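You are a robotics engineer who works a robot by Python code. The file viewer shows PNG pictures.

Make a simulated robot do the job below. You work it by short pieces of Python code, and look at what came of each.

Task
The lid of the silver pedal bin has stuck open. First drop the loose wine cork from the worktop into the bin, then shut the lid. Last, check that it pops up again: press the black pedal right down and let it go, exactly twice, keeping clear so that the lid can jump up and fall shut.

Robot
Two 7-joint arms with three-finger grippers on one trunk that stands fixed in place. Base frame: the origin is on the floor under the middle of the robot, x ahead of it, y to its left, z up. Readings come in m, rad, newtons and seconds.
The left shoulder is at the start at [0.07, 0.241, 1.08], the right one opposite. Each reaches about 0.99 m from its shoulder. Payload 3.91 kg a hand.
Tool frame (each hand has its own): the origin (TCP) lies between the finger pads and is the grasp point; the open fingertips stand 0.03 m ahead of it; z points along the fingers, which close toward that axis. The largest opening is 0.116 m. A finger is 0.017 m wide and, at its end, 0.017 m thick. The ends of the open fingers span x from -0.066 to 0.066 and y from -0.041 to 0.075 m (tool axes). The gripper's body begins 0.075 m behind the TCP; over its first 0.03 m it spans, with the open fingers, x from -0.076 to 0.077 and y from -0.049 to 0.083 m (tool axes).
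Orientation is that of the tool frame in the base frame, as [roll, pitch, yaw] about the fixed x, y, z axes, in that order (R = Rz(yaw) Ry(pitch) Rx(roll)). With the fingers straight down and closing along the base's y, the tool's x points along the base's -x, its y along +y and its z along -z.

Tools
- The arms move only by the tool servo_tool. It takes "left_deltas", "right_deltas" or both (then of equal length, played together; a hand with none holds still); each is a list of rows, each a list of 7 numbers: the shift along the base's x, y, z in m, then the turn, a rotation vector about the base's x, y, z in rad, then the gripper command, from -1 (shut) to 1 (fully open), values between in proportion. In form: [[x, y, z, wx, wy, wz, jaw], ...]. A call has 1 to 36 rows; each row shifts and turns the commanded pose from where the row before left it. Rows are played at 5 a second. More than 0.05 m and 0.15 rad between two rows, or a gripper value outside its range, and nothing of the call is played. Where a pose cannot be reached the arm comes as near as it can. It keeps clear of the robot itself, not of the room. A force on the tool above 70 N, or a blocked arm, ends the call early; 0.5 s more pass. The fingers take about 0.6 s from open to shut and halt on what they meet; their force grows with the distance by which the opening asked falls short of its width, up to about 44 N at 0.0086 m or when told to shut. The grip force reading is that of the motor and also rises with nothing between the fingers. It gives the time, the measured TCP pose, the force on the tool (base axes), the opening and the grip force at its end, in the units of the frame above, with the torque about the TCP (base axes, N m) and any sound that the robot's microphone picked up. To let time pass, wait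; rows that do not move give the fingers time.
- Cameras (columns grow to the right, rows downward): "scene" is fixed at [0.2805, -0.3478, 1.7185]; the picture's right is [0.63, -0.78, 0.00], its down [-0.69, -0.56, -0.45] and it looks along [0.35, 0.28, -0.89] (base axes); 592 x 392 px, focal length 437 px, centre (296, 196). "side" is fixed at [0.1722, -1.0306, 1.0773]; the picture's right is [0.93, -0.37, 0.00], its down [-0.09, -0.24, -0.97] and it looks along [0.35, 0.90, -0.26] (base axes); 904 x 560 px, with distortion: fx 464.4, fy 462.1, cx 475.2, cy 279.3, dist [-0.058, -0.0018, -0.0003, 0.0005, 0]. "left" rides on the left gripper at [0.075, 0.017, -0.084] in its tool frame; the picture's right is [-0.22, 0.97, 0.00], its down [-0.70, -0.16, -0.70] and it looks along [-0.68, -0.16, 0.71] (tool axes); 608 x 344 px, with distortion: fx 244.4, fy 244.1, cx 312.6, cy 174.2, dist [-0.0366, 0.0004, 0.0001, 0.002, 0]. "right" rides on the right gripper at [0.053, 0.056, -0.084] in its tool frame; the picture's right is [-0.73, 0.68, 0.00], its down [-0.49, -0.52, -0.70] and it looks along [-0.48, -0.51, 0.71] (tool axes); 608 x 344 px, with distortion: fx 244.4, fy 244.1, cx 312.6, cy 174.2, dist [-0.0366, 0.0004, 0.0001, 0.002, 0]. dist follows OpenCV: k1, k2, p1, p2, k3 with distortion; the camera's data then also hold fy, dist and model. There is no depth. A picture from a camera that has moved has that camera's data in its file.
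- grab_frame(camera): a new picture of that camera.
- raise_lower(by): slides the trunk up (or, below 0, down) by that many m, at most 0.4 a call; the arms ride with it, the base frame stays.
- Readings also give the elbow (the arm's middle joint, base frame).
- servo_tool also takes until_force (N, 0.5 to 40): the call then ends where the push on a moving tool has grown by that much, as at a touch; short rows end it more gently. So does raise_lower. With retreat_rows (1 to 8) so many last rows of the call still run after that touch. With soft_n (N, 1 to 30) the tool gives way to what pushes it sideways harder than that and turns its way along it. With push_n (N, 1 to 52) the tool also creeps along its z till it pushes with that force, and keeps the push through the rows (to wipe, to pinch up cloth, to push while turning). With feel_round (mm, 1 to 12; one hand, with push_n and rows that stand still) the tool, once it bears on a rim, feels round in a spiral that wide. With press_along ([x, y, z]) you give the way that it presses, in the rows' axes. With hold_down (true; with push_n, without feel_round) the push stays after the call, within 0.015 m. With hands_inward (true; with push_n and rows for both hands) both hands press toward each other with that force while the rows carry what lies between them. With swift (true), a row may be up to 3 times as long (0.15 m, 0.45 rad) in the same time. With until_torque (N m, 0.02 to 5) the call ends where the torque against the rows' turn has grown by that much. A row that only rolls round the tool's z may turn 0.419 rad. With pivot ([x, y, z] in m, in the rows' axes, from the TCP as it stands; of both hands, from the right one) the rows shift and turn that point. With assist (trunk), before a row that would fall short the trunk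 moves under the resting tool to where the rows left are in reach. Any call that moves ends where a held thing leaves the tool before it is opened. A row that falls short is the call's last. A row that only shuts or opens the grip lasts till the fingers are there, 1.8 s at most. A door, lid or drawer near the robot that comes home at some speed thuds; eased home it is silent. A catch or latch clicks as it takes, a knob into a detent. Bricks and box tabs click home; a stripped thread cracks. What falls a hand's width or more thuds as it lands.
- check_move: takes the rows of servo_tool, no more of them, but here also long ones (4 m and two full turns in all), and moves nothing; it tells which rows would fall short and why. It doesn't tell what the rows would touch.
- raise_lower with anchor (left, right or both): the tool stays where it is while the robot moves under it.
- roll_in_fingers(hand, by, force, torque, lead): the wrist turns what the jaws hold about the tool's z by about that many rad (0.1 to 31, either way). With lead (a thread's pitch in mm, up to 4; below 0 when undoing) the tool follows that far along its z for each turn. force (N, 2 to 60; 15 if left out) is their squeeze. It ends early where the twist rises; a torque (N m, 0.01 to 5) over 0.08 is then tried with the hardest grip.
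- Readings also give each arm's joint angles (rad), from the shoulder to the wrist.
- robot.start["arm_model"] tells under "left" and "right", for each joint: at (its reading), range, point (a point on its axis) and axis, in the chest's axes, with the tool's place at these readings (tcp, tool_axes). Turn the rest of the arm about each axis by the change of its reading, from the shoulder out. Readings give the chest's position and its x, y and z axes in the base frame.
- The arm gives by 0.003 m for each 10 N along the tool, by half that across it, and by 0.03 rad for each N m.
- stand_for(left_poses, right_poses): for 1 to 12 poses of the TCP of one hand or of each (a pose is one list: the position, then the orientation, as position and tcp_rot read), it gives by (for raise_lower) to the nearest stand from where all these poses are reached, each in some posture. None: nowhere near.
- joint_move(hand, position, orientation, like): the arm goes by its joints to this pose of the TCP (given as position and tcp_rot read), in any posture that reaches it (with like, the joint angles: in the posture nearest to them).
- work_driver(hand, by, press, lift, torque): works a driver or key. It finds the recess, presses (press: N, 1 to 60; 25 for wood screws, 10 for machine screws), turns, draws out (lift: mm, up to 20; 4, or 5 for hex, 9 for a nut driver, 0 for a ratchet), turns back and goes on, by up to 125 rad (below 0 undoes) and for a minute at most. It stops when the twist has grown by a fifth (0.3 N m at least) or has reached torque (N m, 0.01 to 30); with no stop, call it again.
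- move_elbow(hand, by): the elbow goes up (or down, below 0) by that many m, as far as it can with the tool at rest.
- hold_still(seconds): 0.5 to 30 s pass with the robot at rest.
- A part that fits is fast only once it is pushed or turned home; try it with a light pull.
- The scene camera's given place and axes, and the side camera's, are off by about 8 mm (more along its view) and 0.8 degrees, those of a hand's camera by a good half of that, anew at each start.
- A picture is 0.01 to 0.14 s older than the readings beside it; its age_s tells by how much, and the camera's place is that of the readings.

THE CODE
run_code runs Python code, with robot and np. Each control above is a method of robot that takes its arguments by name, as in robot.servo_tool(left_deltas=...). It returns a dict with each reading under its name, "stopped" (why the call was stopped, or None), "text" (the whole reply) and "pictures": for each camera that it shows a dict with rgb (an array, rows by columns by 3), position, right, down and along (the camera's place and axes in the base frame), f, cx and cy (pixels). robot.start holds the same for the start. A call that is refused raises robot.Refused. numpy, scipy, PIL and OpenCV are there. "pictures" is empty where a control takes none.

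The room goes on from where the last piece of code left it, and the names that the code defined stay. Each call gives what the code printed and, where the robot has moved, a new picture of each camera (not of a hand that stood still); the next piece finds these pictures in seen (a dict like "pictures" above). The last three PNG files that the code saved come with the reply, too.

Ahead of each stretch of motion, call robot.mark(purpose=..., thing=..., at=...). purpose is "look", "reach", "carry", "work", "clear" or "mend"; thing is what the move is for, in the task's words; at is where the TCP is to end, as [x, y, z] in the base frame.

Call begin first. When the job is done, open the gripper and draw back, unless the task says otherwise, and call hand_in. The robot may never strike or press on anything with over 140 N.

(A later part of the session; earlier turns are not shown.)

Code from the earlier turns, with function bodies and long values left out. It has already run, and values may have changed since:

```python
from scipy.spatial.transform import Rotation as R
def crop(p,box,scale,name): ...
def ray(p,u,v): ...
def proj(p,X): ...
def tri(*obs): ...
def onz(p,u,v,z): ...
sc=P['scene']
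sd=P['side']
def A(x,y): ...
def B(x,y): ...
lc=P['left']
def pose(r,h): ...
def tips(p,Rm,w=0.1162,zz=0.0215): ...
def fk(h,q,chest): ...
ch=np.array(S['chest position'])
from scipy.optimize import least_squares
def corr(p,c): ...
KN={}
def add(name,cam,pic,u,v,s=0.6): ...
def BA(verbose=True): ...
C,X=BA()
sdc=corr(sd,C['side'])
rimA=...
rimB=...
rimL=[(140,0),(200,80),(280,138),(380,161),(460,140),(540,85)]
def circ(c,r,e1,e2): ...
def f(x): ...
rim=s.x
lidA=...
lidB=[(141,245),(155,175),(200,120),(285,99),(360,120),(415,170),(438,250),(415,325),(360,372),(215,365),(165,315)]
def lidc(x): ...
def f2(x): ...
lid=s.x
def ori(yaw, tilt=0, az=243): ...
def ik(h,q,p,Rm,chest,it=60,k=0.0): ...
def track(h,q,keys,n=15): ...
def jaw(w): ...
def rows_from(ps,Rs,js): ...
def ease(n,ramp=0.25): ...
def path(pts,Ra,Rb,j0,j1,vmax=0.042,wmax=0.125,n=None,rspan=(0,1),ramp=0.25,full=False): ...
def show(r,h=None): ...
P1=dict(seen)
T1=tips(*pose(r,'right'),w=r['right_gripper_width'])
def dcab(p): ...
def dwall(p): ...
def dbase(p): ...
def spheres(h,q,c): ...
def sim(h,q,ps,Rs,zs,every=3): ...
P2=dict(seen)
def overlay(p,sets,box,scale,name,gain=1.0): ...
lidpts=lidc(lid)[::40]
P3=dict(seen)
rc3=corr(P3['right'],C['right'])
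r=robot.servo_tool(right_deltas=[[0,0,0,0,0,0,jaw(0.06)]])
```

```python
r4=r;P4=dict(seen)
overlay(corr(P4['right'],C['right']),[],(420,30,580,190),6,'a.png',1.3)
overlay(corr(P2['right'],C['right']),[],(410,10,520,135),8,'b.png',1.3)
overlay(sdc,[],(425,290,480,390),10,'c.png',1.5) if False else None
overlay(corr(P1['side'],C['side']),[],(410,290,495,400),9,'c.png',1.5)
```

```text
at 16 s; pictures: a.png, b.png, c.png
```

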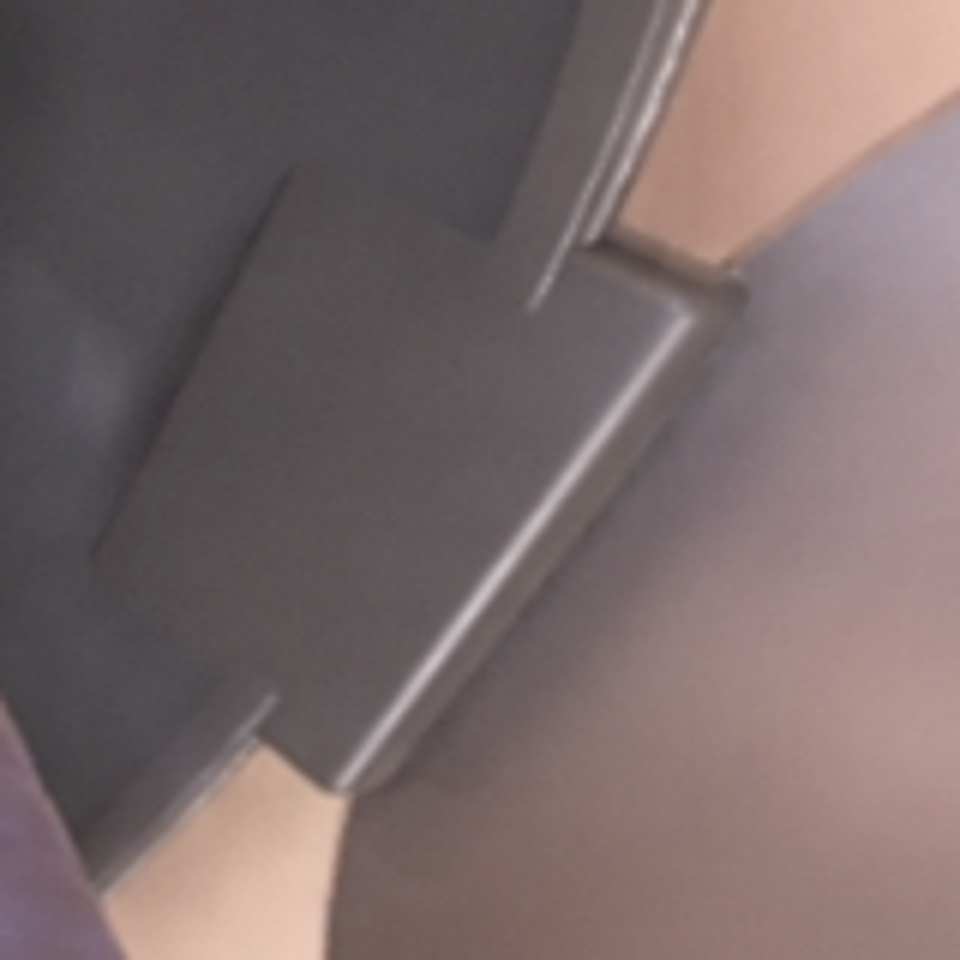

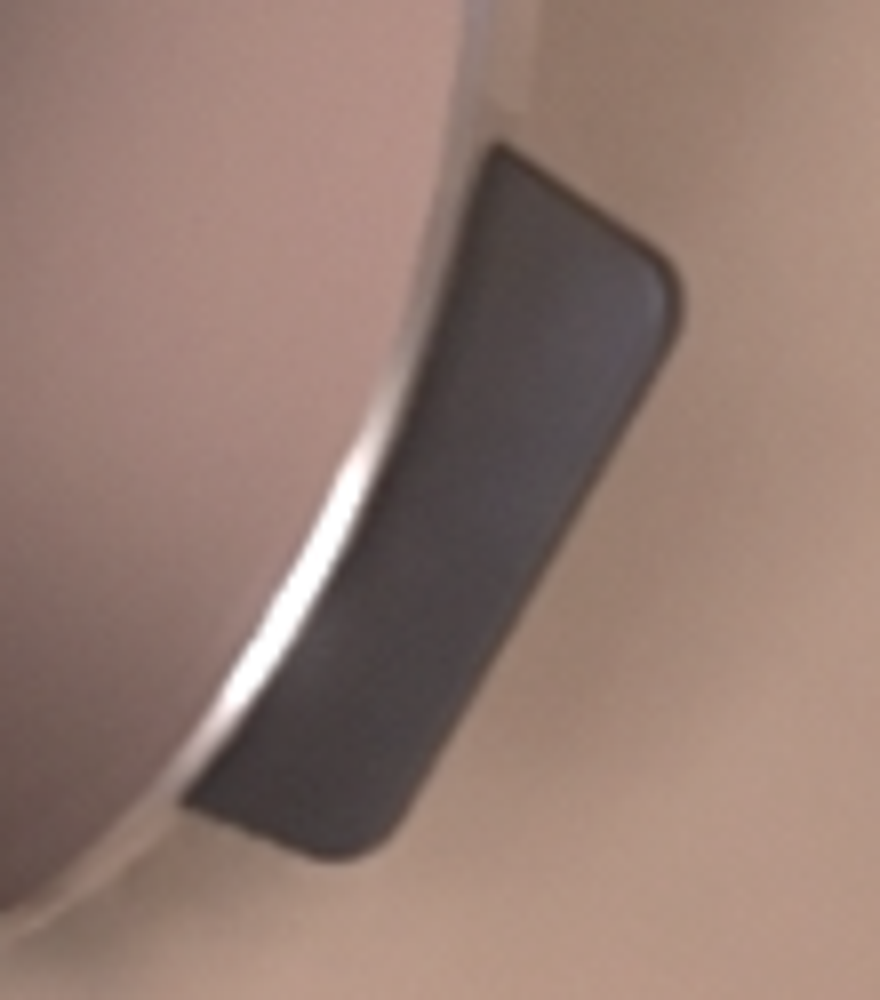

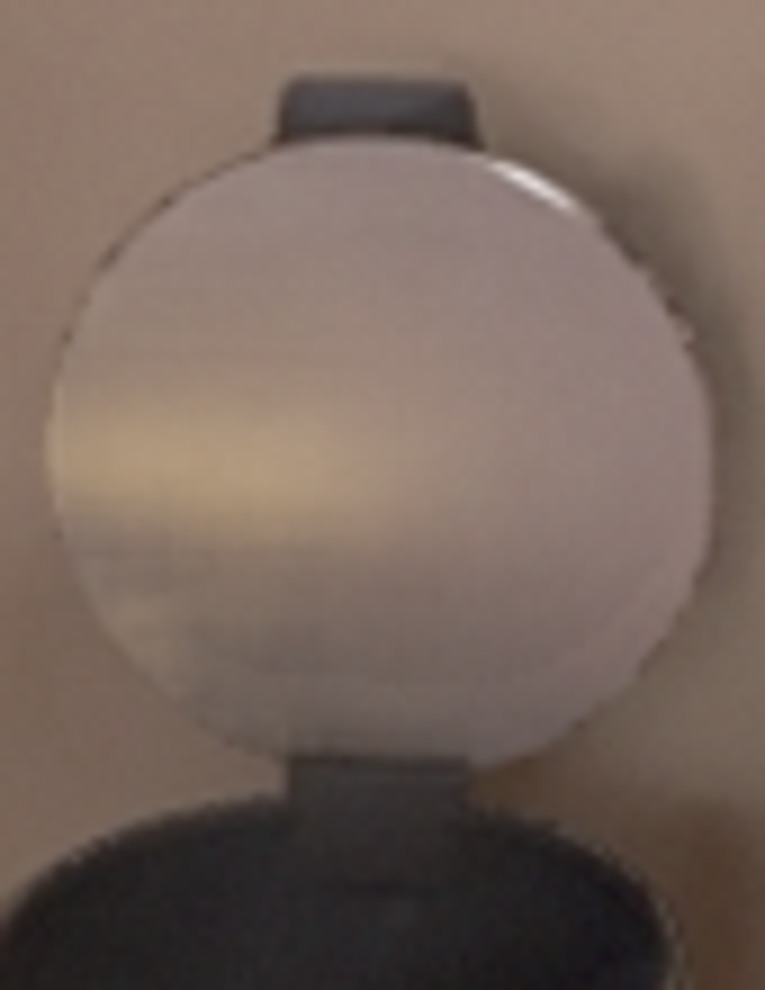

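```python
add('ct','right',P1['right'],270+378/8,40+510/8);add('t1','right',P1['right'],270+87/8,40+160/8)
add('wc','right',P2['right'],100+456/3,388/3,1);add('wc','left',P3['left'],281,113,1)
add('wc','scene',P1['scene'],150+711/4,140+277/4,1)
add('tabL','right',P2['right'],410+690/8,10+285/8,2);add('tabR','right',P2['right'],410+370/8,10+875/8,2)
add('tabL','left',P3['left'],280+533/6,232/6,1.5);add('tabR','left',P3['left'],280+412/6,565/6,1.5)
add('tbL','right',P2['right'],410+495/8,10+143/8,1);add('tbL','left',P3['left'],280+497/6,165/6,1);add('tbL','side',P1['side'],410+276/9,290+146/9,1);add('tbL','scene',P1['scene'],150+124/4,140+102/4,1)
add('tbR','right',P2['right'],410+180/8,10+803/8,1);add('tbR','side',P1['side'],410+482/9,290+148/9,1);add('tbR','scene',P1['scene'],150+217/4,140+68/4,1)
add('hL','right',P4['right'],420+695/6,30+312/6,1.5);add('hL','side',P1['side'],410+290/9,290+762/9);add('hL','scene',P1['scene'],150+203/4,140+266/4,1)
add('hR','right',P4['right'],420+335/6,30+792/6,1.5);add('hR','side',P1['side'],410+470/9,290+764/9);add('hR','scene',P1['scene'],150+277/4,140+236/4,1);add('hR','right',P2['right'],100+637/3,98/3,1);add('hR','left',P3['left'],280+235/6,200/6,1)
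for i in range(3): KN['Ra%d'%i]=T1[i]
for i,(x,y) in enumerate([(403,290),(214,314),(602,320)]): add('Ra%d'%i,'side',P1['side'],545+x/8,160+y/8,1)
C,X=BA()
scc=corr(sc,C['scene']);sdc=corr(sd,C['side']);lcc=corr(lc,C['left'])
rc2=corr(P2['right'],C['right']);rc4=corr(P4['right'],C['right']);lc3=corr(P3['left'],C['left'])
ob=[(scc,140+x/5,130+y/5) for x,y in rimA]+[(sdc,380+x/4,280+y/4) for x,y in rimB]+[(lcc,220+x/6,y/6) for x,y in rimL]
ob+=[(rc2,100+x/3,y/3) for x,y in [(78,0),(108,88),(185,188),(306,266),(396,280),(503,256),(587,187)]]
ob+=[(rc4,420+x/6,30+y/6) for x,y in [(712,0),(625,215),(255,745),(110,890)]]+[(rc4,x,y) for x,y in [(8,40),(25,135),(100,232),(200,271)]]
s=least_squares(f,rim,x_scale=.01,diff_step=1e-3);print(s.x,s.fun.round(1));rim=s.x
ob2=[(scc,140+x/5,130+y/5) for x,y in lidA[:1]+lidA[7:]]+[(sdc,380+x/4,280+y/4) for x,y in lidB]
ob2+=[(rc2,410+x/8,10+y/8) for x,y in [(462,50),(400,330),(320,500),(215,700),(90,850)]]+[(rc2,100+x/3,y/3) for x,y in [(652,100),(668,200),(700,285),(820,394),(870,398)]]
ob2+=[(lc3,280+x/6,y/6) for x,y in [(215,540),(230,630),(270,665),(330,590),(380,470),(440,270),(510,20),(240,280)]]
s=least_squares(f2,lid,x_scale=[.01,.01,.01,.01,.05,.05],diff_step=1e-3);print(s.x,np.degrees(s.x[4:]),s.fun.round(1));lid=s.x
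azb=np.radians(62.5);b=np.array([np.cos(azb),np.sin(azb),0]);sx=np.array([b[1],-b[0],0]);O=np.r_[rim[:2],0]
def loc(p): p=np.array(p)-O;return np.array([p@sx,p@b,p[2]]).round(4)
for n in ['tabL','tabR','tbL','tbR','hL','hR','pFL','pFR','pBL','pBR']: print(n,loc(X[n]))
print('lid',loc(lid[:3]))
```

```text
scene [-0.0033 -0.0083  0.005  -0.0038 -0.0067 -0.0002]
side [ 0.0024  0.0043 -0.0022 -0.0044 -0.0106  0.0028]
right [-0.0003 -0.0029 -0.0022 -0.0057 -0.0047 -0.0035]
left [ 0.0021  0.0021  0.0032 -0.0064  0.0043  0.0021]
cb [ 0.6516 -0.3671  0.9124]
ct [ 0.6518 -0.3645  0.955 ]
f1 [ 2.795e-01  5.109e-01 -1.000e-04]
f2 [0.2902 0.508  0.    ]
f3 [0.4304 0.1693 0.    ]
f4 [0.3152 0.7375 0.    ]
hL [0.573  0.3234 0.3605]
hR [0.6332 0.2951 0.3598]
hinge [0.6053 0.3176 0.3577]
pBL [0.4531 0.1181 0.0337]
pBR [0.5314 0.0698 0.0449]
pFL [0.4329 0.0737 0.0358]
pFR [0.5146 0.0297 0.0408]
s1 [0.1668 0.2086 0.258 ]
s2 [0.208  0.1669 0.2579]
s3 [0.2218 0.1155 0.258 ]
t1 [ 0.6224 -0.3557  0.911 ]
t2 [ 0.8347 -0.1387  0.9121]
t3 [ 1.0587 -0.3492  0.9115]
t4 [ 0.8393 -0.5641  0.9107]
tabL [0.5866 0.3536 0.6167]
tabR [0.6461 0.3236 0.6173]
tbL [0.5803 0.3516 0.5937]
tbR [0.6486 0.3176 0.5939]
wc [9.888e-01 6.870e-02 1.000e-04]
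[('L0', 'scene', array([-0.6, -0.8])), ('ct', 'side', array([-0.8,  0.3])), ('wc', 'right', array([-1.8,  0. ]))]
[0.55278368 0.20950212 0.34413206 0.12522172] [1.1 0.2 0.1 0.7 0.7 0.7 0.8 0.8 0.8 1.1 1.7 1.7 0.6 0.5 0.4 0.5 0.1 0.2
 0.5 0.5 1.5 1.5 1.6 1.3 1.3 0.9 0.7 0.2 1.1 1.4 0.7 1.7 0.7 0.8 0.3 0.6
 1.1 1.2 2.2 0.8 0.4 0.9 0.1 1.5 0.3]
[0.60904344 0.32544695 0.47265078 0.12439555 1.12051607 0.05846993] [64.20084148  3.35008009] [0.7 0.6 0.2 0.1 0.2 0.3 0.2 0.5 0.1 1.2 0.7 0.5 0.6 0.1 0.2 0.1 0.  0.6
 0.4 0.4 1.4 0.4 0.3 0.1 0.4 0.7 0.5 0.4 0.9 0.1 0.6 0.6 0.1 1.  0.6 1. ]
tabL [-0.0365  0.1434  0.6167]
tabR [0.0301 0.1443 0.6173]
tbL [-0.0413  0.1388  0.5937]
tbR [0.0351 0.1401 0.5939]
hL [-0.0346  0.1103  0.3605]
hR [0.0318 0.113  0.3598]
pFL [-0.0437 -0.1758  0.0358]
pFR [ 0.0491 -0.1771  0.0408]
pBL [-0.0462 -0.1271  0.0337]
pBR [ 0.0455 -0.1338  0.0449]
lid [-0.0036  0.1288  0.4727]
at 16 s; pictures: none, as the robot has not moved
```

```python
azb=np.radians(63.2);b=np.array([np.cos(azb),np.sin(azb),0]);sx=np.array([b[1],-b[0],0]);O=np.array([0.5505,0.2085,0]);ez=np.array([0,0,1.])
H=O+0.1255*b+0.349*ez
def lidax(t): t=np.radians(t);return -np.cos(t)*b+np.sin(t)*ez, np.sin(t)*b+np.cos(t)*ez
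pc=[]
for rr in [0.1245,0.115,0.10,0.085,0.07]:
    for a in np.linspace(-1.2,1.2,60):
        for n_ in (-0.003,0.004,0.012+0.01*(1-(rr/0.1245)**2)): pc.append([rr*np.sin(a),0.1245+rr*np.cos(a),n_])
for s_ in np.linspace(-.034,.034,18):
    for rho in np.linspace(.245,.268,8):
        for n_ in (0.001,0.007): pc.append([s_,rho,n_])
pc=np.array(pc)
def lidcloud(t):
    e,n_=lidax(t);return H+pc@np.array([sx,e,n_])
print('tab model',loc(H+0.268*lidax(93.5)[0]+0.003*lidax(93.5)[1]),'meas',loc((X['tabL']+X['tabR'])/2))
def fdist(p,Rm,w,cloud):
    T=tips(p,Rm,w);z=Rm[:,2];out=[]
    for t in T:
        d=cloud-t;u=np.clip(-d@z,0,0.09);out.append(np.linalg.norm(d+np.outer(u,z),axis=1).min()-0.0085)
    return np.array(out)
def bodypts(p,Rm,h='right'):
    L=[[0.083*np.cos(a)+k*0.012*np.sin(a),0.083*np.sin(a)-k*0.012*np.cos(a),z] for a in np.radians([90,-30,210]) for k in(-1,1) for z in(-.075,-.105)]
    L+=[[0.105*np.cos(.81),0.105*np.sin(.81),z] for z in(-.08,-.11)]
    return p+np.array(L)@Rm.T
YAW=33.2;AZ=243.2
def fork(t,tau,rho_l,n_l,w):
    e,n_=lidax(t);Rm=ori(YAW,tau,AZ);tip=H+rho_l*e+n_l*n_
    return tip-(tips(np.zeros(3),Rm,w)[1]),Rm
TH0=93.5
def plan(t):
    tau=np.interp(t,[0,TH0],[68,24]);w=np.interp(t,[0,55,TH0],[0.045,0.045,0.066])
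    rho=np.interp(t,[0,15,50,TH0],[0.265,0.265,0.245,0.222]);n_l=np.interp(t,[0,55,TH0],[-0.0165,-0.017,-0.0195])
    return fork(t,tau,rho,n_l,w)+(w,)
rimcloud=np.array([O+0.1255*np.array([np.cos(a),np.sin(a),0])+z*ez for a in np.linspace(0,6.28,400) for z in np.linspace(.3,.345,10)])
for t in [TH0,88,82,75,65,55,45,35,25,15,8,4,0]:
    p,Rm,w=plan(t)
    ok=[x for x in np.arange(t-8,t+8,.25) if fdist(p,Rm,w,lidcloud(x)).min()>0]
    T=tips(p,Rm,w)
    print(t,p.round(3),'w %.3f'%w,'clear',fdist(p,Rm,w,lidcloud(t)).round(4),'lid free',(min(ok),max(ok)) if ok else None,'rho_u %.3f'%((T[0]-H)@lidax(t)[0]),'wall %.3f %.3f'%(dwall(bodypts(p,Rm)).min(),dwall(T).min()-.0085),'rim %.4f'%fdist(p,Rm,w,rimcloud).min())
```

```text
tab model [0.     0.1449 0.6163] meas [1.000e-04 1.458e-01 6.170e-01]
93.5 [0.618 0.341 0.608] w 0.066 clear [0.0091 0.0083 0.0091] lid free (np.float64(91.5), np.float64(95.75)) rho_u 0.251 wall 0.033 0.024 rim 0.2184
88 [0.607 0.32  0.61 ] w 0.063 clear [0.0098 0.0078 0.0098] lid free (np.float64(86.0), np.float64(90.25)) rho_u 0.250 wall 0.060 0.048 rim 0.2212
82 [0.595 0.296 0.61 ] w 0.060 clear [0.0105 0.0078 0.0105] lid free (np.float64(80.0), np.float64(84.25)) rho_u 0.249 wall 0.090 0.074 rim 0.2243
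75 [0.581 0.268 0.606] w 0.056 clear [0.0111 0.0086 0.0111] lid free (np.float64(73.0), np.float64(77.5)) rho_u 0.248 wall 0.124 0.104 rim 0.2278
65 [0.561 0.229 0.594] w 0.050 clear [0.0113 0.0065 0.0113] lid free (np.float64(63.5), np.float64(67.5)) rho_u 0.248 wall 0.173 0.147 rim 0.2327
55 [0.542 0.192 0.575] w 0.045 clear [0.0088 0.006  0.0088] lid free (np.float64(53.5), np.float64(57.0)) rho_u 0.248 wall 0.220 0.188 rim 0.2078
45 [0.525 0.158 0.55 ] w 0.045 clear [0.0094 0.0057 0.0094] lid free (np.float64(43.75), np.float64(47.25)) rho_u 0.249 wall 0.262 0.223 rim 0.1706
35 [0.51  0.129 0.518] w 0.045 clear [0.0098 0.0063 0.0098] lid free (np.float64(33.5), np.float64(37.5)) rho_u 0.251 wall 0.301 0.254 rim 0.1313
25 [0.498 0.104 0.481] w 0.045 clear [0.0099 0.0078 0.0099] lid free (np.float64(17.0), np.float64(28.0)) rho_u 0.252 wall 0.334 0.281 rim 0.0903
15 [0.488 0.085 0.439] w 0.045 clear [0.0097 0.008  0.0097] lid free (np.float64(7.0), np.float64(17.75)) rho_u 0.254 wall 0.361 0.301 rim 0.0488
8 [0.485 0.079 0.407] w 0.045 clear [0.008  0.0074 0.008 ] lid free (np.float64(0.0), np.float64(10.0)) rho_u 0.251 wall 0.371 0.308 rim 0.0196
4 [0.484 0.077 0.388] w 0.045 clear [0.0071 0.0071 0.0071] lid free (np.float64(-4.0), np.float64(5.75)) rho_u 0.249 wall 0.376 0.310 rim 0.0072
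0 [0.484 0.077 0.369] w 0.045 clear [0.0062 0.0067 0.0062] lid free (np.float64(-8.0), np.float64(1.25)) rho_u 0.248 wall 0.379 0.311 rim 0.0057
at 16 s; pictures: none, as the robot has not moved
```

```python
def plan(t):
    tau=np.interp(t,[0,TH0],[68,24]);w=np.interp(t,[0,55,TH0],[0.045,0.045,0.066])
    rho=np.interp(t,[0,15,50,TH0],[0.2645,0.2645,0.243,0.218]);n_l=np.interp(t,[0,55,TH0],[-0.0165,-0.017,-0.0195])
    return fork(t,tau,rho,n_l,w)+(w,)
pF,RF,wF=plan(TH0);pE=pF-0.05*RF[:,2]
p,Rm=pose(r,'right');pl,Rl=pose(r,'left')
rowsR,ps,Rs=path([p,[0.541,0.196,0.46],[0.556,0.224,0.60],[0.58,0.268,0.672],pE+[-0.006,-0.012,0.018],pE],Rm,RF,jaw(.06),jaw(wF),n=14,full=True)
rowsL,psl,Rsl=path([pl,[0.39,0.40,0.84]],Rl,Rl,1,1,n=8,full=True)
rowsL+=[[0,0,0,0,0,0,1.]]*(len(rowsR)-len(rowsL));psl=np.r_[psl,[psl[-1]]*6];Rsl=Rsl+[Rsl[-1]]*6
QR=sim('right',r['right_joint angles'],ps,Rs,0.771,2);QL=sim('left',r['left_joint angles'],psl,Rsl,0.771,4)
c=np.array([ch[0],ch[1],0.771]);cl=lidcloud(TH0)
for i in range(len(ps)):
    a=spheres('right',QR[i],c);bb=np.r_[spheres('left',QL[i],c),np.c_[tips(psl[i],Rsl[i]),[.01]*3]]
    D=np.linalg.norm(a[:,None,:3]-bb[None,:,:3],axis=2)-a[:,None,3]-bb[None,:,3]
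    print(i,ps[i].round(3),'arms %.3f'%D.min(),'lid',fdist(ps[i],Rs[i],wF,cl).round(3),'body-lid %.3f'%np.linalg.norm(bodypts(ps[i],Rs[i])[:,None]-cl[None],axis=2).min())
for u in np.linspace(0,1,6): print(fdist(pE+(pF-pE)*u,RF,wF,cl).round(4))
arc=[plan(t) for t in np.linspace(TH0,0,16)]
QA=sim('right',QR[-1],[a[0] for a in arc],[a[1] for a in arc],0.771,3)
print(robot.check_move(right_deltas=rowsR,left_deltas=rowsL)['text'])
```

```text
0 [0.54 0.19 0.36] q [ 1.53  0.07  1.09  1.58  1.    0.84 -2.07] e 0.0 elb [ 0.44 -0.24  0.74] cab 0.095 wall 0.189 base 0.228
2 [0.54 0.19 0.38] q [ 1.57  0.08  1.11  1.6   1.04  0.86 -2.1 ] e 0.0 elb [ 0.44 -0.24  0.76] cab 0.093 wall 0.186 base 0.243
4 [0.54 0.19 0.44] q [ 1.67  0.09  1.17  1.65  1.15  0.93 -2.19] e 0.0 elb [ 0.44 -0.25  0.8 ] cab 0.089 wall 0.178 base 0.292
6 [0.55 0.21 0.52] q [ 1.78  0.1   1.25  1.64  1.28  1.02 -2.32] e 0.0 elb [ 0.44 -0.25  0.84] cab 0.092 wall 0.165 base 0.358
8 [0.56 0.22 0.6 ] q [ 1.87  0.07  1.33  1.57  1.4   1.13 -2.47] e 0.0 elb [ 0.43 -0.23  0.87] cab 0.105 wall 0.145 base 0.429
10 [0.57 0.26 0.66] q [ 1.93 -0.03  1.39  1.38  1.5   1.25 -2.64] e 0.0 elb [ 0.42 -0.2   0.9 ] cab 0.137 wall 0.107 base 0.437
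12 [0.6  0.31 0.67] q [ 1.9  -0.21  1.4   1.07  1.54  1.3  -2.81] e 0.0 elb [ 0.41 -0.13  0.88] cab 0.191 wall 0.048 base 0.437
14 [0.61 0.32 0.65] q [ 1.86 -0.26  1.38  1.01  1.54  1.29 -2.84] e 0.0 elb [ 0.41 -0.12  0.87] cab 0.203 wall 0.035 base 0.437
0 [0.57 0.29 0.82] q [ 2.91 -0.01 -0.14  1.63  0.49 -1.53  0.31] e 0.0 elb [0.19 0.24 1.12] cab 0.360 wall 0.045 base 0.437
4 [0.48 0.35 0.83] q [ 2.96 -0.36 -0.57  1.86  0.89 -1.61 -0.16] e 0.0 elb [0.16 0.13 1.11] cab 0.460 wall 0.070 base 0.437
8 [0.39 0.4  0.84] q [ 2.97 -0.4  -0.81  1.97  0.91 -1.68 -0.39] e 0.016 elb [0.15 0.12 1.11] cab 0.555 wall 0.079 base 0.437
12 [0.39 0.4  0.84] q [ 2.97 -0.4  -0.81  1.97  0.91 -1.68 -0.39] e 0.016 elb [0.15 0.12 1.11] cab 0.555 wall 0.079 base 0.437
14 [0.39 0.4  0.84] q [ 2.97 -0.4  -0.81  1.97  0.91 -1.68 -0.39] e 0.016 elb [0.15 0.12 1.11] cab 0.555 wall 0.079 base 0.437
0 [0.536 0.185 0.356] arms 0.222 lid [0.172 0.243 0.183] body-lid 0.144
1 [0.536 0.186 0.362] arms 0.219 lid [0.169 0.24  0.18 ] body-lid 0.141
2 [0.537 0.187 0.379] arms 0.215 lid [0.161 0.232 0.171] body-lid 0.136
3 [0.538 0.19  0.407] arms 0.209 lid [0.147 0.218 0.156] body-lid 0.130
4 [0.54  0.194 0.444] arms 0.196 lid [0.128 0.199 0.136] body-lid 0.128
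5 [0.543 0.199 0.483] arms 0.183 lid [0.11  0.181 0.118] body-lid 0.126
6 [0.546 0.206 0.522] arms 0.178 lid [0.1   0.167 0.106] body-lid 0.124
7 [0.55  0.214 0.56 ] arms 0.174 lid [0.092 0.151 0.097] body-lid 0.127
8 [0.556 0.223 0.597] arms 0.147 lid [0.083 0.14  0.087] body-lid 0.133
9 [0.562 0.236 0.634] arms 0.117 lid [0.076 0.128 0.078] body-lid 0.147
10 [0.574 0.256 0.665] arms 0.091 lid [0.063 0.109 0.064] body-lid 0.159
11 [0.59  0.288 0.676] arms 0.079 lid [0.047 0.078 0.047] body-lid 0.157
12 [0.602 0.311 0.668] arms 0.085 lid [0.032 0.05  0.032] body-lid 0.143
13 [0.607 0.32  0.655] arms 0.093 lid [0.019 0.038 0.019] body-lid 0.129
14 [0.608 0.323 0.65 ] arms 0.097 lid [0.015 0.033 0.015] body-lid 0.124
[0.0153 0.0334 0.0153]
[0.0091 0.0268 0.0091]
[0.0073 0.0223 0.0073]
[0.0073 0.0176 0.0073]
[0.0073 0.0128 0.0073]
[0.0073 0.0093 0.0073]
0 [0.62 0.34 0.6 ] q [ 1.78 -0.33  1.35  0.91  1.52  1.24 -2.86] e 0.0 elb [ 0.4  -0.09  0.84] cab 0.223 wall 0.016 base 0.437
3 [0.58 0.27 0.6 ] q [ 1.82  0.02  1.34  1.48  1.37  0.98 -2.48] e 0.0 elb [ 0.43 -0.21  0.86] cab 0.118 wall 0.109 base 0.433
6 [0.54 0.2  0.58] q [ 1.8   0.27  1.28  1.85  1.07  0.77 -2.12] e 0.0 elb [ 0.43 -0.31  0.85] cab 0.064 wall 0.201 base 0.376
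9 [0.51 0.14 0.53] q [ 1.63  0.5   1.24  2.09  0.58  0.68 -1.84] e 0.0 elb [ 0.41 -0.39  0.78] cab 0.053 wall 0.281 base 0.303
12 [0.49 0.09 0.45] q [ 1.3   0.69  1.29  2.14  0.11  0.57 -1.71] e 0.0 elb [ 0.36 -0.45  0.68] cab 0.100 wall 0.343 base 0.220
15 [0.48 0.08 0.37] q [ 0.83  0.74  1.52  1.99 -0.29  0.32 -1.58] e 0.0 elb [ 0.29 -0.47  0.57] cab 0.156 wall 0.373 base 0.149
left hand would fall short: row 4, 5, 6, 7, 8 (row 4: the arm would meet the robot's body; short by 0.027 m and 0.0 rad; another posture of the arm reaches the last pose; with assist the robot looks for a place from which the rows are in reach)
right hand would fall short: row 14 (row 14: the arm would meet the other arm; short by 0.006 m and 0.0 rad; the last pose is in reach with the trunk moved by 0.05 m; with assist the robot looks for a place from which the rows are in reach)
at 16 s; pictures: scene, side
```

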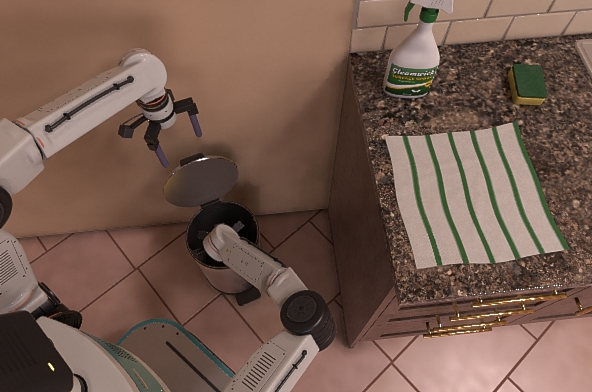

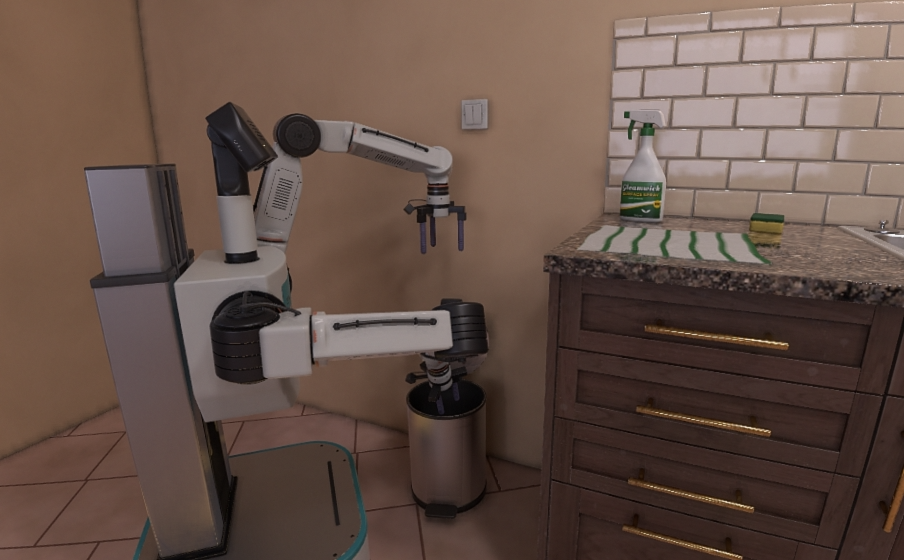

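```python
def lefttest(goal,yaw,n=10,verbose=True):
    Rg=R.from_euler('z',yaw,degrees=True).as_matrix()@Rl
    rowsL,psl,Rsl=path([pl,goal],Rl,Rg,1,1,n=n,full=True)
    k=len(rowsR)-len(rowsL)
    rowsL+=[[0,0,0,0,0,0,1.]]*k;psl=np.r_[psl,[psl[-1]]*k];Rsl=Rsl+[Rsl[-1]]*k
    print('==',goal,yaw,'maxstep',np.linalg.norm(np.array(rowsL)[:,:3],axis=1).max().round(3))
    QL=sim('left',r['left_joint angles'],psl,Rsl,0.771,5)
    dm=9;dl=9
    for i in range(len(ps)):
        a=spheres('right',QR[i],c);bb=np.r_[spheres('left',QL[i],c),np.c_[tips(psl[i],Rsl[i]),[.01]*3]]
        dm=min(dm,(np.linalg.norm(a[:,None,:3]-bb[None,:,:3],axis=2)-a[:,None,3]-bb[None,:,3]).min())
        dl=min(dl,(np.linalg.norm(bb[:,None,:3]-lidc(lid)[None,::20],axis=2)-bb[:,None,3]).min())
    print('arms %.3f lid %.3f'%(dm,dl));print(robot.check_move(right_deltas=rowsR,left_deltas=rowsL)['text'])
    return rowsL
for g,y in [([0.36,0.46,0.66],30),([0.38,0.44,0.70],30),([0.34,0.48,0.66],35),([0.38,0.44,0.70],0)]: lefttest(g,y)
```

```text
== [0.36, 0.46, 0.66] 30 maxstep 0.041
0 [0.57 0.29 0.82] q [ 2.91 -0.01 -0.14  1.63  0.49 -1.53  0.31] e 0.0 elb [0.19 0.24 1.12] cab 0.360 wall 0.045 base 0.437
5 [0.46 0.38 0.74] q [ 2.97 -0.19 -0.47  2.03  0.62 -1.25  0.02] e 0.0 elb [0.16 0.19 1.13] cab 0.494 wall 0.062 base 0.437
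10 [0.36 0.46 0.66] q [ 2.94 -0.11 -0.73  2.27  0.55 -0.95 -0.14] e 0.0 elb [0.17 0.22 1.13] cab 0.620 wall 0.076 base 0.437
14 [0.36 0.46 0.66] q [ 2.94 -0.11 -0.73  2.27  0.55 -0.95 -0.14] e 0.0 elb [0.17 0.22 1.13] cab 0.620 wall 0.076 base 0.437
arms 0.107 lid 0.122
every row is in reach
== [0.38, 0.44, 0.7] 30 maxstep 0.035
0 [0.57 0.29 0.82] q [ 2.91 -0.01 -0.14  1.63  0.49 -1.53  0.31] e 0.0 elb [0.19 0.24 1.12] cab 0.360 wall 0.045 base 0.437
5 [0.47 0.37 0.76] q [ 2.97 -0.22 -0.47  1.98  0.67 -1.33  0.06] e 0.0 elb [0.16 0.18 1.13] cab 0.480 wall 0.062 base 0.437
10 [0.38 0.44 0.7 ] q [ 2.96 -0.2  -0.7   2.21  0.63 -1.11 -0.06] e 0.0 elb [0.16 0.19 1.13] cab 0.597 wall 0.076 base 0.437
14 [0.38 0.44 0.7 ] q [ 2.96 -0.2  -0.7   2.21  0.63 -1.11 -0.06] e 0.0 elb [0.16 0.19 1.13] cab 0.597 wall 0.076 base 0.437
arms 0.085 lid 0.138
every row is in reach
== [0.34, 0.48, 0.66] 35 maxstep 0.045
0 [0.57 0.29 0.82] q [ 2.91 -0.01 -0.14  1.63  0.49 -1.53  0.31] e 0.0 elb [0.19 0.24 1.12] cab 0.360 wall 0.045 base 0.437
5 [0.45 0.39 0.74] q [ 2.97 -0.2  -0.51  2.04  0.64 -1.25  0.02] e 0.0 elb [0.16 0.18 1.13] cab 0.510 wall 0.063 base 0.437
10 [0.34 0.48 0.66] q [ 2.93 -0.1  -0.81  2.28  0.55 -0.95 -0.14] e 0.0 elb [0.17 0.23 1.13] cab 0.622 wall 0.074 base 0.437
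14 [0.34 0.48 0.66] q [ 2.93 -0.1  -0.81  2.28  0.55 -0.95 -0.14] e 0.0 elb [0.17 0.23 1.13] cab 0.622 wall 0.074 base 0.437
arms 0.137 lid 0.132
every row is in reach
== [0.38, 0.44, 0.7] 0 maxstep 0.035
0 [0.57 0.29 0.82] q [ 2.91 -0.01 -0.14  1.63  0.49 -1.53  0.31] e 0.0 elb [0.19 0.24 1.12] cab 0.360 wall 0.045 base 0.437
5 [0.47 0.37 0.76] q [ 2.97 -0.22 -0.47  1.98  0.67 -1.33 -0.2 ] e 0.0 elb [0.16 0.18 1.13] cab 0.478 wall 0.059 base 0.437
10 [0.38 0.44 0.7 ] q [ 2.97 -0.19 -0.7   2.21  0.62 -1.1  -0.57] e 0.0 elb [0.16 0.19 1.13] cab 0.595 wall 0.073 base 0.437
14 [0.38 0.44 0.7 ] q [ 2.97 -0.19 -0.7   2.21  0.62 -1.1  -0.57] e 0.0 elb [0.16 0.19 1.13] cab 0.595 wall 0.073 base 0.437
arms 0.083 lid 0.138
every row is in reach
at 16 s; pictures: scene, side
```

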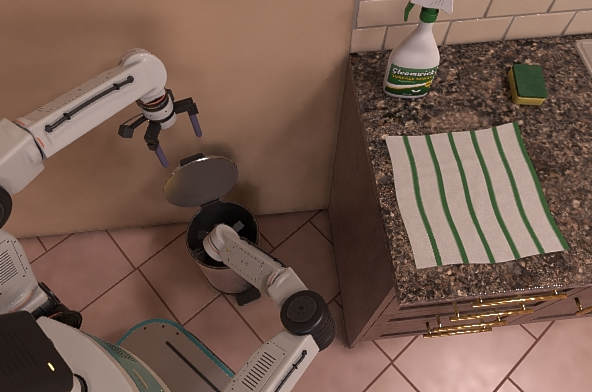

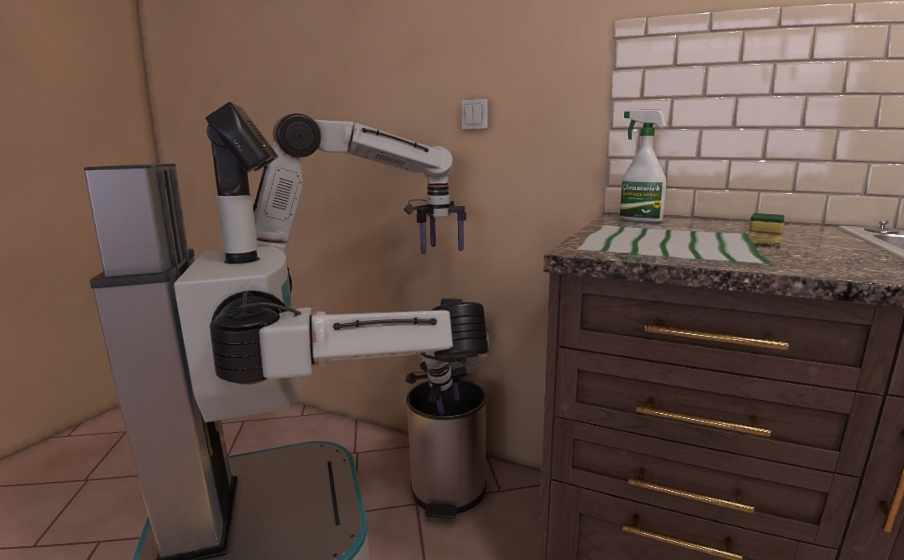

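```python
rowsL=lefttest([0.345,0.475,0.66],0,n=11)
print(np.linalg.norm(np.array(rowsR)[:,:3],axis=1).max())
robot.mark(purpose='reach',thing='lid of the pedal bin',at=[float(x) for x in pF])
r=robot.servo_tool(right_deltas=rowsR,left_deltas=rowsL);show(r)
print(pE,R.from_matrix(RF).as_euler('xyz'))
```

```text
== [0.345, 0.475, 0.66] 0 maxstep 0.04
0 [0.57 0.29 0.82] q [ 2.91 -0.01 -0.14  1.63  0.49 -1.53  0.31] e 0.0 elb [0.19 0.24 1.12] cab 0.360 wall 0.045 base 0.437
5 [0.47 0.37 0.75] q [ 2.97 -0.2  -0.47  2.    0.64 -1.29 -0.22] e 0.0 elb [0.16 0.18 1.13] cab 0.485 wall 0.058 base 0.437
10 [0.35 0.47 0.66] q [ 2.96 -0.08 -0.76  2.27  0.5  -0.95 -0.66] e 0.0 elb [0.16 0.23 1.13] cab 0.634 wall 0.073 base 0.437
14 [0.34 0.48 0.66] q [ 2.96 -0.07 -0.77  2.28  0.49 -0.94 -0.68] e 0.0 elb [0.16 0.24 1.13] cab 0.637 wall 0.073 base 0.437
arms 0.115 lid 0.129
every row is in reach
0.039237039927739976
time_s: 20.6
left_position: [0.344, 0.473, 0.6619]
left_tcp_rot: [3.14, -0.002, -3.141]
left_wrist_force: [-0.1, 0.2, 0.0]
left_torque: [0.03, 0.03, 0.01]
left_gripper_width: 0.1162
left_finger_force: 0.1
left_joint angles: [2.918, -0.15, -0.817, 2.285, 0.62, -0.981, -0.778]
left_elbow: [0.1754, 0.2099, 1.1254]
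right_position: [0.6087, 0.3229, 0.6479]
right_tcp_rot: [2.917, 0.361, -2.603]
right_wrist_force: [0.1, -0.8, -1.5]
right_torque: [-0.01, -0.03, -0.02]
right_gripper_width: 0.0666
right_finger_force: 0.0
right_joint angles: [1.866, -0.246, 1.393, 1.026, 1.527, 1.283, -2.829]
right_elbow: [0.4087, -0.1165, 0.8671]
left joints allow a turn about the tool's z of: [2.269, -1.047]
right joints allow a turn about the tool's z of: [5.76, -0.175]
trunk travel left (down, up): [-0.307, 0.533]
chest position: [0.0034, 0.0012, 0.7704]
chest axes: [[1.0, 0.0, -0.0034], [0.0, 1.0, -0.0018], [0.0034, 0.0018, 1.0]]
[0.60829142 0.32290756 0.6499819 ] [ 2.92255007  0.35996798 -2.60215358]
at 21 s; pictures: scene, right, left, side
```

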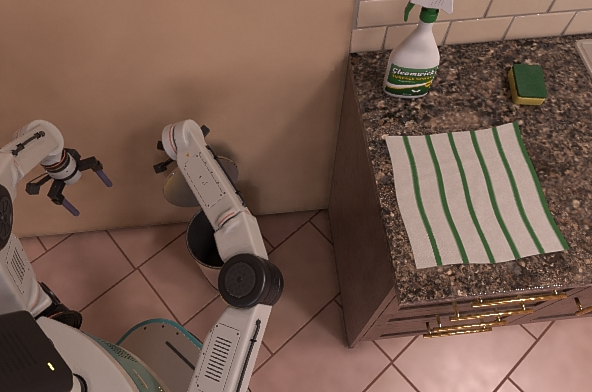

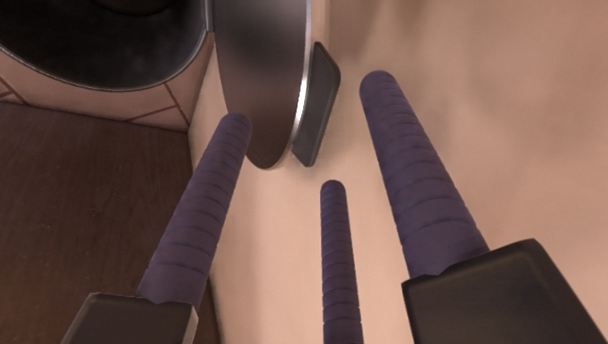

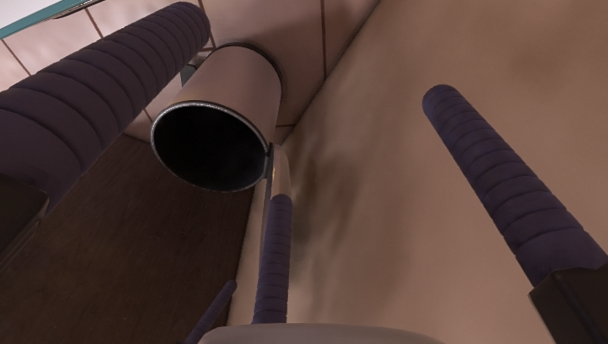

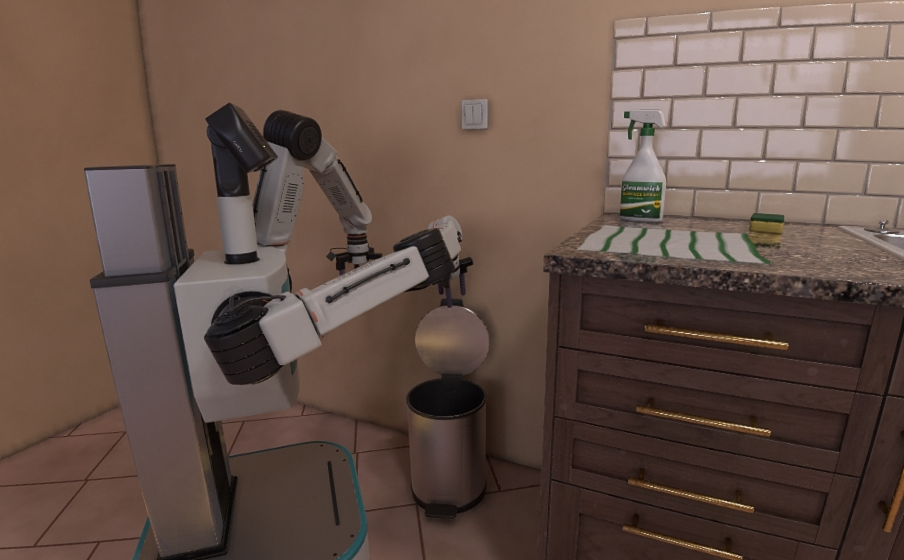

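```python
r5=r;P5=dict(seen)
rc5=corr(P5['right'],C['right']);lc5=corr(P5['left'],C['left'])
def lidoutline(t):
    e,n_=lidax(t);L=[]
    for a in np.linspace(0,6.28,90):
        L+=[[0.1245*np.sin(a),0.1245+0.1245*np.cos(a),n] for n in(-0.003,0.012)]
    L+=[[s_,0.268,n] for s_ in np.linspace(-.034,.034,8) for n in(0.001,0.007)]
    return H+np.array(L)@np.array([sx,e,n_])
rimpts=circ(O+0.345*ez,0.125,[1,0,0],[0,1,0])[::40]
overlay(rc5,[lidoutline(TH0),rimpts,tips(*pose(r,'right'),w=r['right_gripper_width'])],(180,0,420,210),4.5,'a.png',1.2)
overlay(lc5,[lidoutline(TH0),rimpts,circ(O,0.125,[1,0,0],[0,1,0])[::40],[X[k] for k in ['pFL','pFR','pBL','pBR']]],(140,30,320,280),4,'b.png',1.5)
```

```text
at 21 s; pictures: a.png, b.png
```

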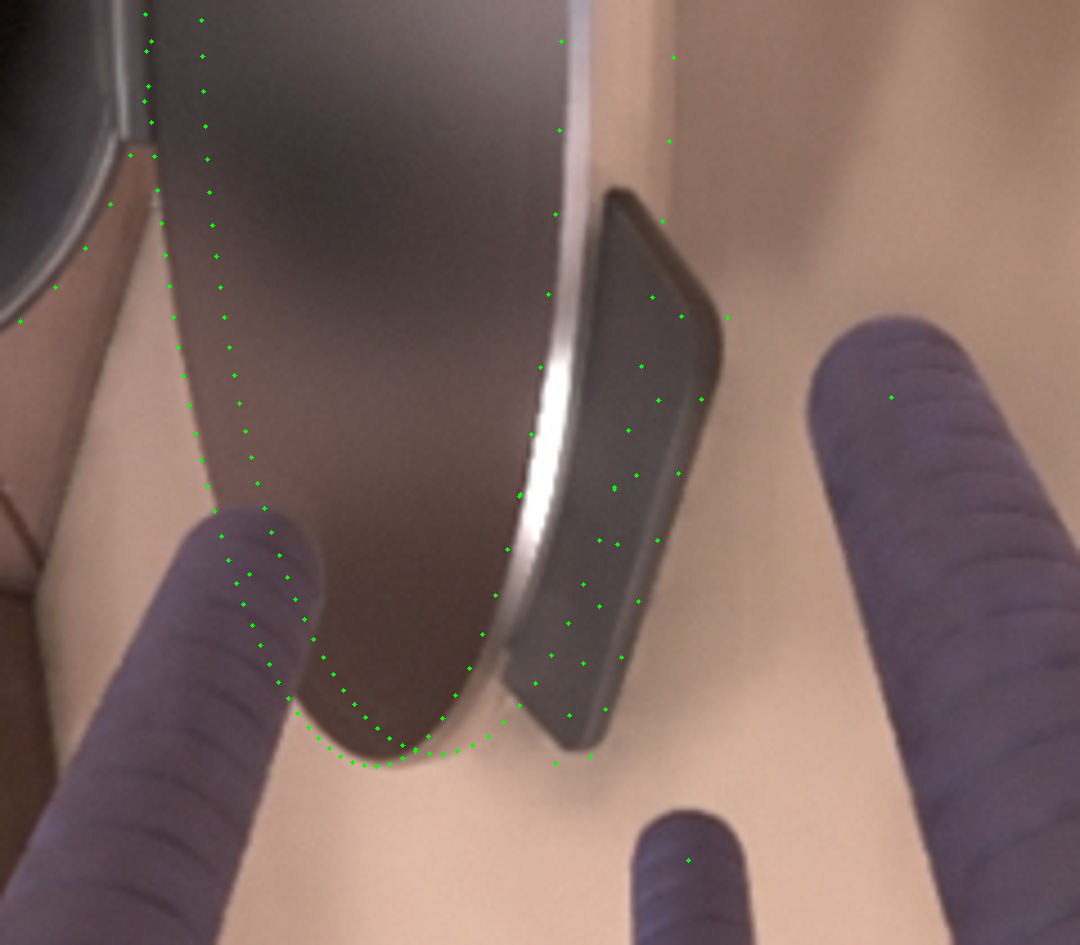

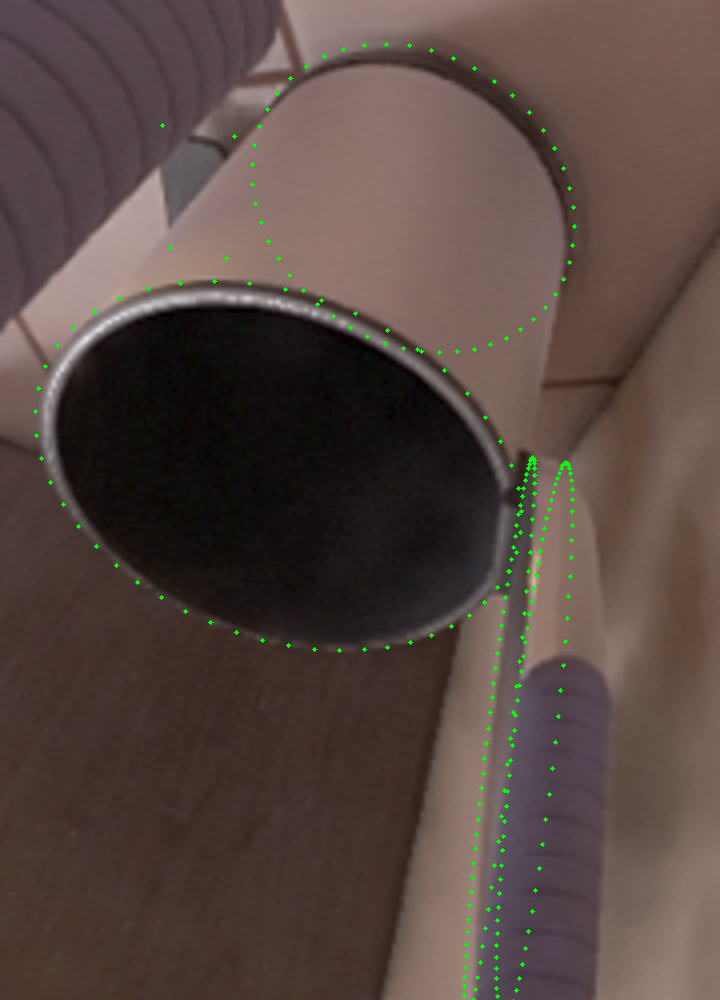

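```python
p,Rm=pose(r,'right')
r=robot.servo_tool(right_deltas=path([pE,pF],RF,RF,jaw(wF),jaw(wF),n=3))
print(r['stopped'],r['right_position'],pF,r['right_wrist_force'])
def arcrows(ts):
    A_=[plan(t) for t in ts]
    return rows_from([a[0] for a in A_],[a[1] for a in A_],[jaw(a[2]) for a in A_])
if r['stopped'] is None and np.linalg.norm(r['right_wrist_force'])<3:
    robot.mark(purpose='work',thing='lid of the pedal bin',at=[float(x) for x in plan(0)[0]])
    r=robot.servo_tool(right_deltas=arcrows(np.linspace(TH0,81,5)),until_force=6);show(r)
    print(plan(81)[0])
```

```text
None [0.619, 0.3416, 0.6027] [0.61746084 0.34105993 0.60430463] [-1.6, -0.2, 0.3]
time_s: 24.3
left_position: [0.344, 0.4731, 0.6618]
left_tcp_rot: [-3.141, -0.002, -3.141]
left_wrist_force: [0.0, 0.6, -0.5]
left_torque: [0.02, -0.03, 0.0]
left_gripper_width: 0.1162
left_finger_force: 0.0
left_joint angles: [2.918, -0.148, -0.817, 2.285, 0.62, -0.981, -0.778]
left_elbow: [0.1747, 0.2084, 1.1246]
right_position: [0.5931, 0.2925, 0.6058]
right_tcp_rot: [2.862, 0.449, -2.623]
right_wrist_force: [0.2, -0.5, 0.0]
right_torque: [0.0, 0.0, 0.0]
right_gripper_width: 0.059
right_finger_force: 0.0
right_joint angles: [1.813, -0.077, 1.367, 1.328, 1.412, 1.07, -2.588]
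right_elbow: [0.4269, -0.1808, 0.8524]
right joints allow a turn about the tool's z of: [6.283, -0.349]
trunk travel left (down, up): [-0.307, 0.533]
chest position: [0.0034, 0.001, 0.7704]
chest axes: [[1.0, 0.0, -0.0035], [0.0, 1.0, -0.0016], [0.0035, 0.0016, 1.0]]
[0.59294121 0.29251931 0.60610728]
at 24 s; pictures: scene, right, side
```

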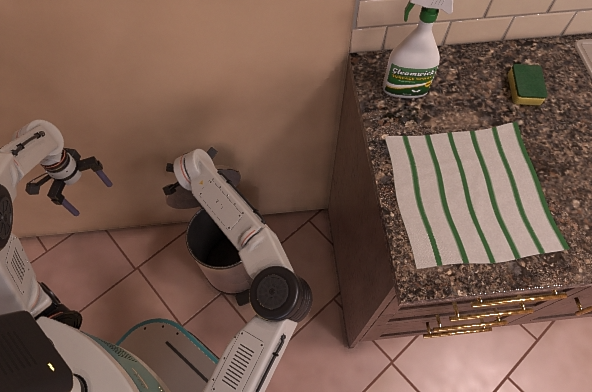

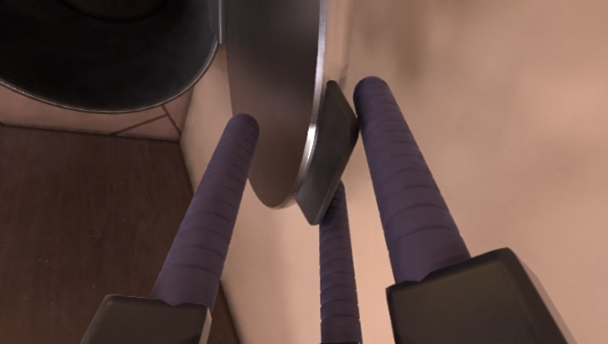

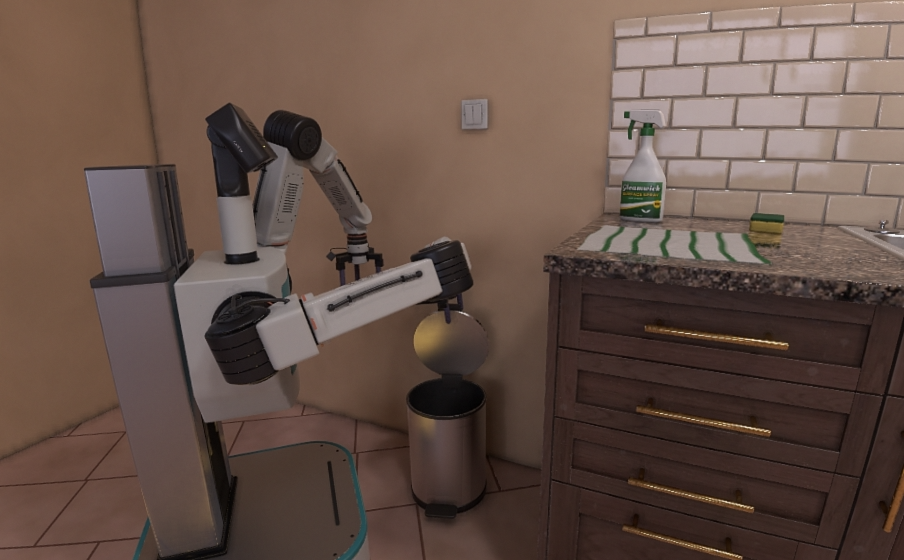

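```python
t=np.linspace(0,1,2001);v=np.minimum(1,np.minimum(t/0.15,0.12+(1-t)/0.4));s_=np.cumsum(v);s_=(s_-s_[0])/(s_[-1]-s_[0])
ts=81*(1-np.interp(np.linspace(0,1,25),t,s_))
rows=arcrows(ts)
for row,tt in zip(rows,ts[1:]):
    w=plan(tt)[2];row[6]=jaw(min([x for x in (0.045,0.0497,0.0544,plan(81)[2]) if x>=w-0.0015]))
print(ts.round(1),np.linalg.norm(np.array(rows)[:,:3],axis=1).max())
ck=robot.check_move(right_deltas=rows)['text'];print(ck)
if 'every row' in ck:
    r=robot.servo_tool(right_deltas=rows);show(r);print(plan(0)[0])
```

```text
[81.  80.4 78.6 75.5 71.3 67.  62.6 58.2 53.8 49.4 45.  40.7 36.3 31.9
 27.5 23.1 18.8 14.8 11.4  8.3  5.7  3.6  2.   0.8  0. ] 0.020468777820652363
every row is in reach
time_s: 30.1
left_position: [0.3453, 0.471, 0.6628]
left_tcp_rot: [3.14, -0.002, -3.141]
left_wrist_force: [0.0, 0.1, -0.2]
left_torque: [-0.01, -0.01, -0.02]
left_gripper_width: 0.1162
left_finger_force: 0.1
left_joint angles: [2.915, -0.154, -0.82, 2.281, 0.628, -0.988, -0.78]
left_elbow: [0.1741, 0.2083, 1.1228]
right_position: [0.4847, 0.0766, 0.3689]
right_tcp_rot: [2.245, 0.938, -3.037]
right_wrist_force: [0.2, -0.1, 0.0]
right_torque: [0.0, -0.01, -0.02]
right_gripper_width: 0.0448
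right_finger_force: 0.1
right_joint angles: [0.813, 0.749, 1.545, 1.991, -0.253, 0.311, -1.625]
right_elbow: [0.2824, -0.4684, 0.5664]
right joints allow a turn about the tool's z of: [6.283, -2.967]
trunk travel left (down, up): [-0.307, 0.533]
chest position: [0.0028, 0.0004, 0.7696]
chest axes: [[1.0, 0.0, -0.0028], [0.0, 1.0, -0.0002], [0.0028, 0.0002, 1.0]]
heard: thud
[0.48407598 0.07700279 0.36929674]
at 30 s; pictures: scene, right, side
```

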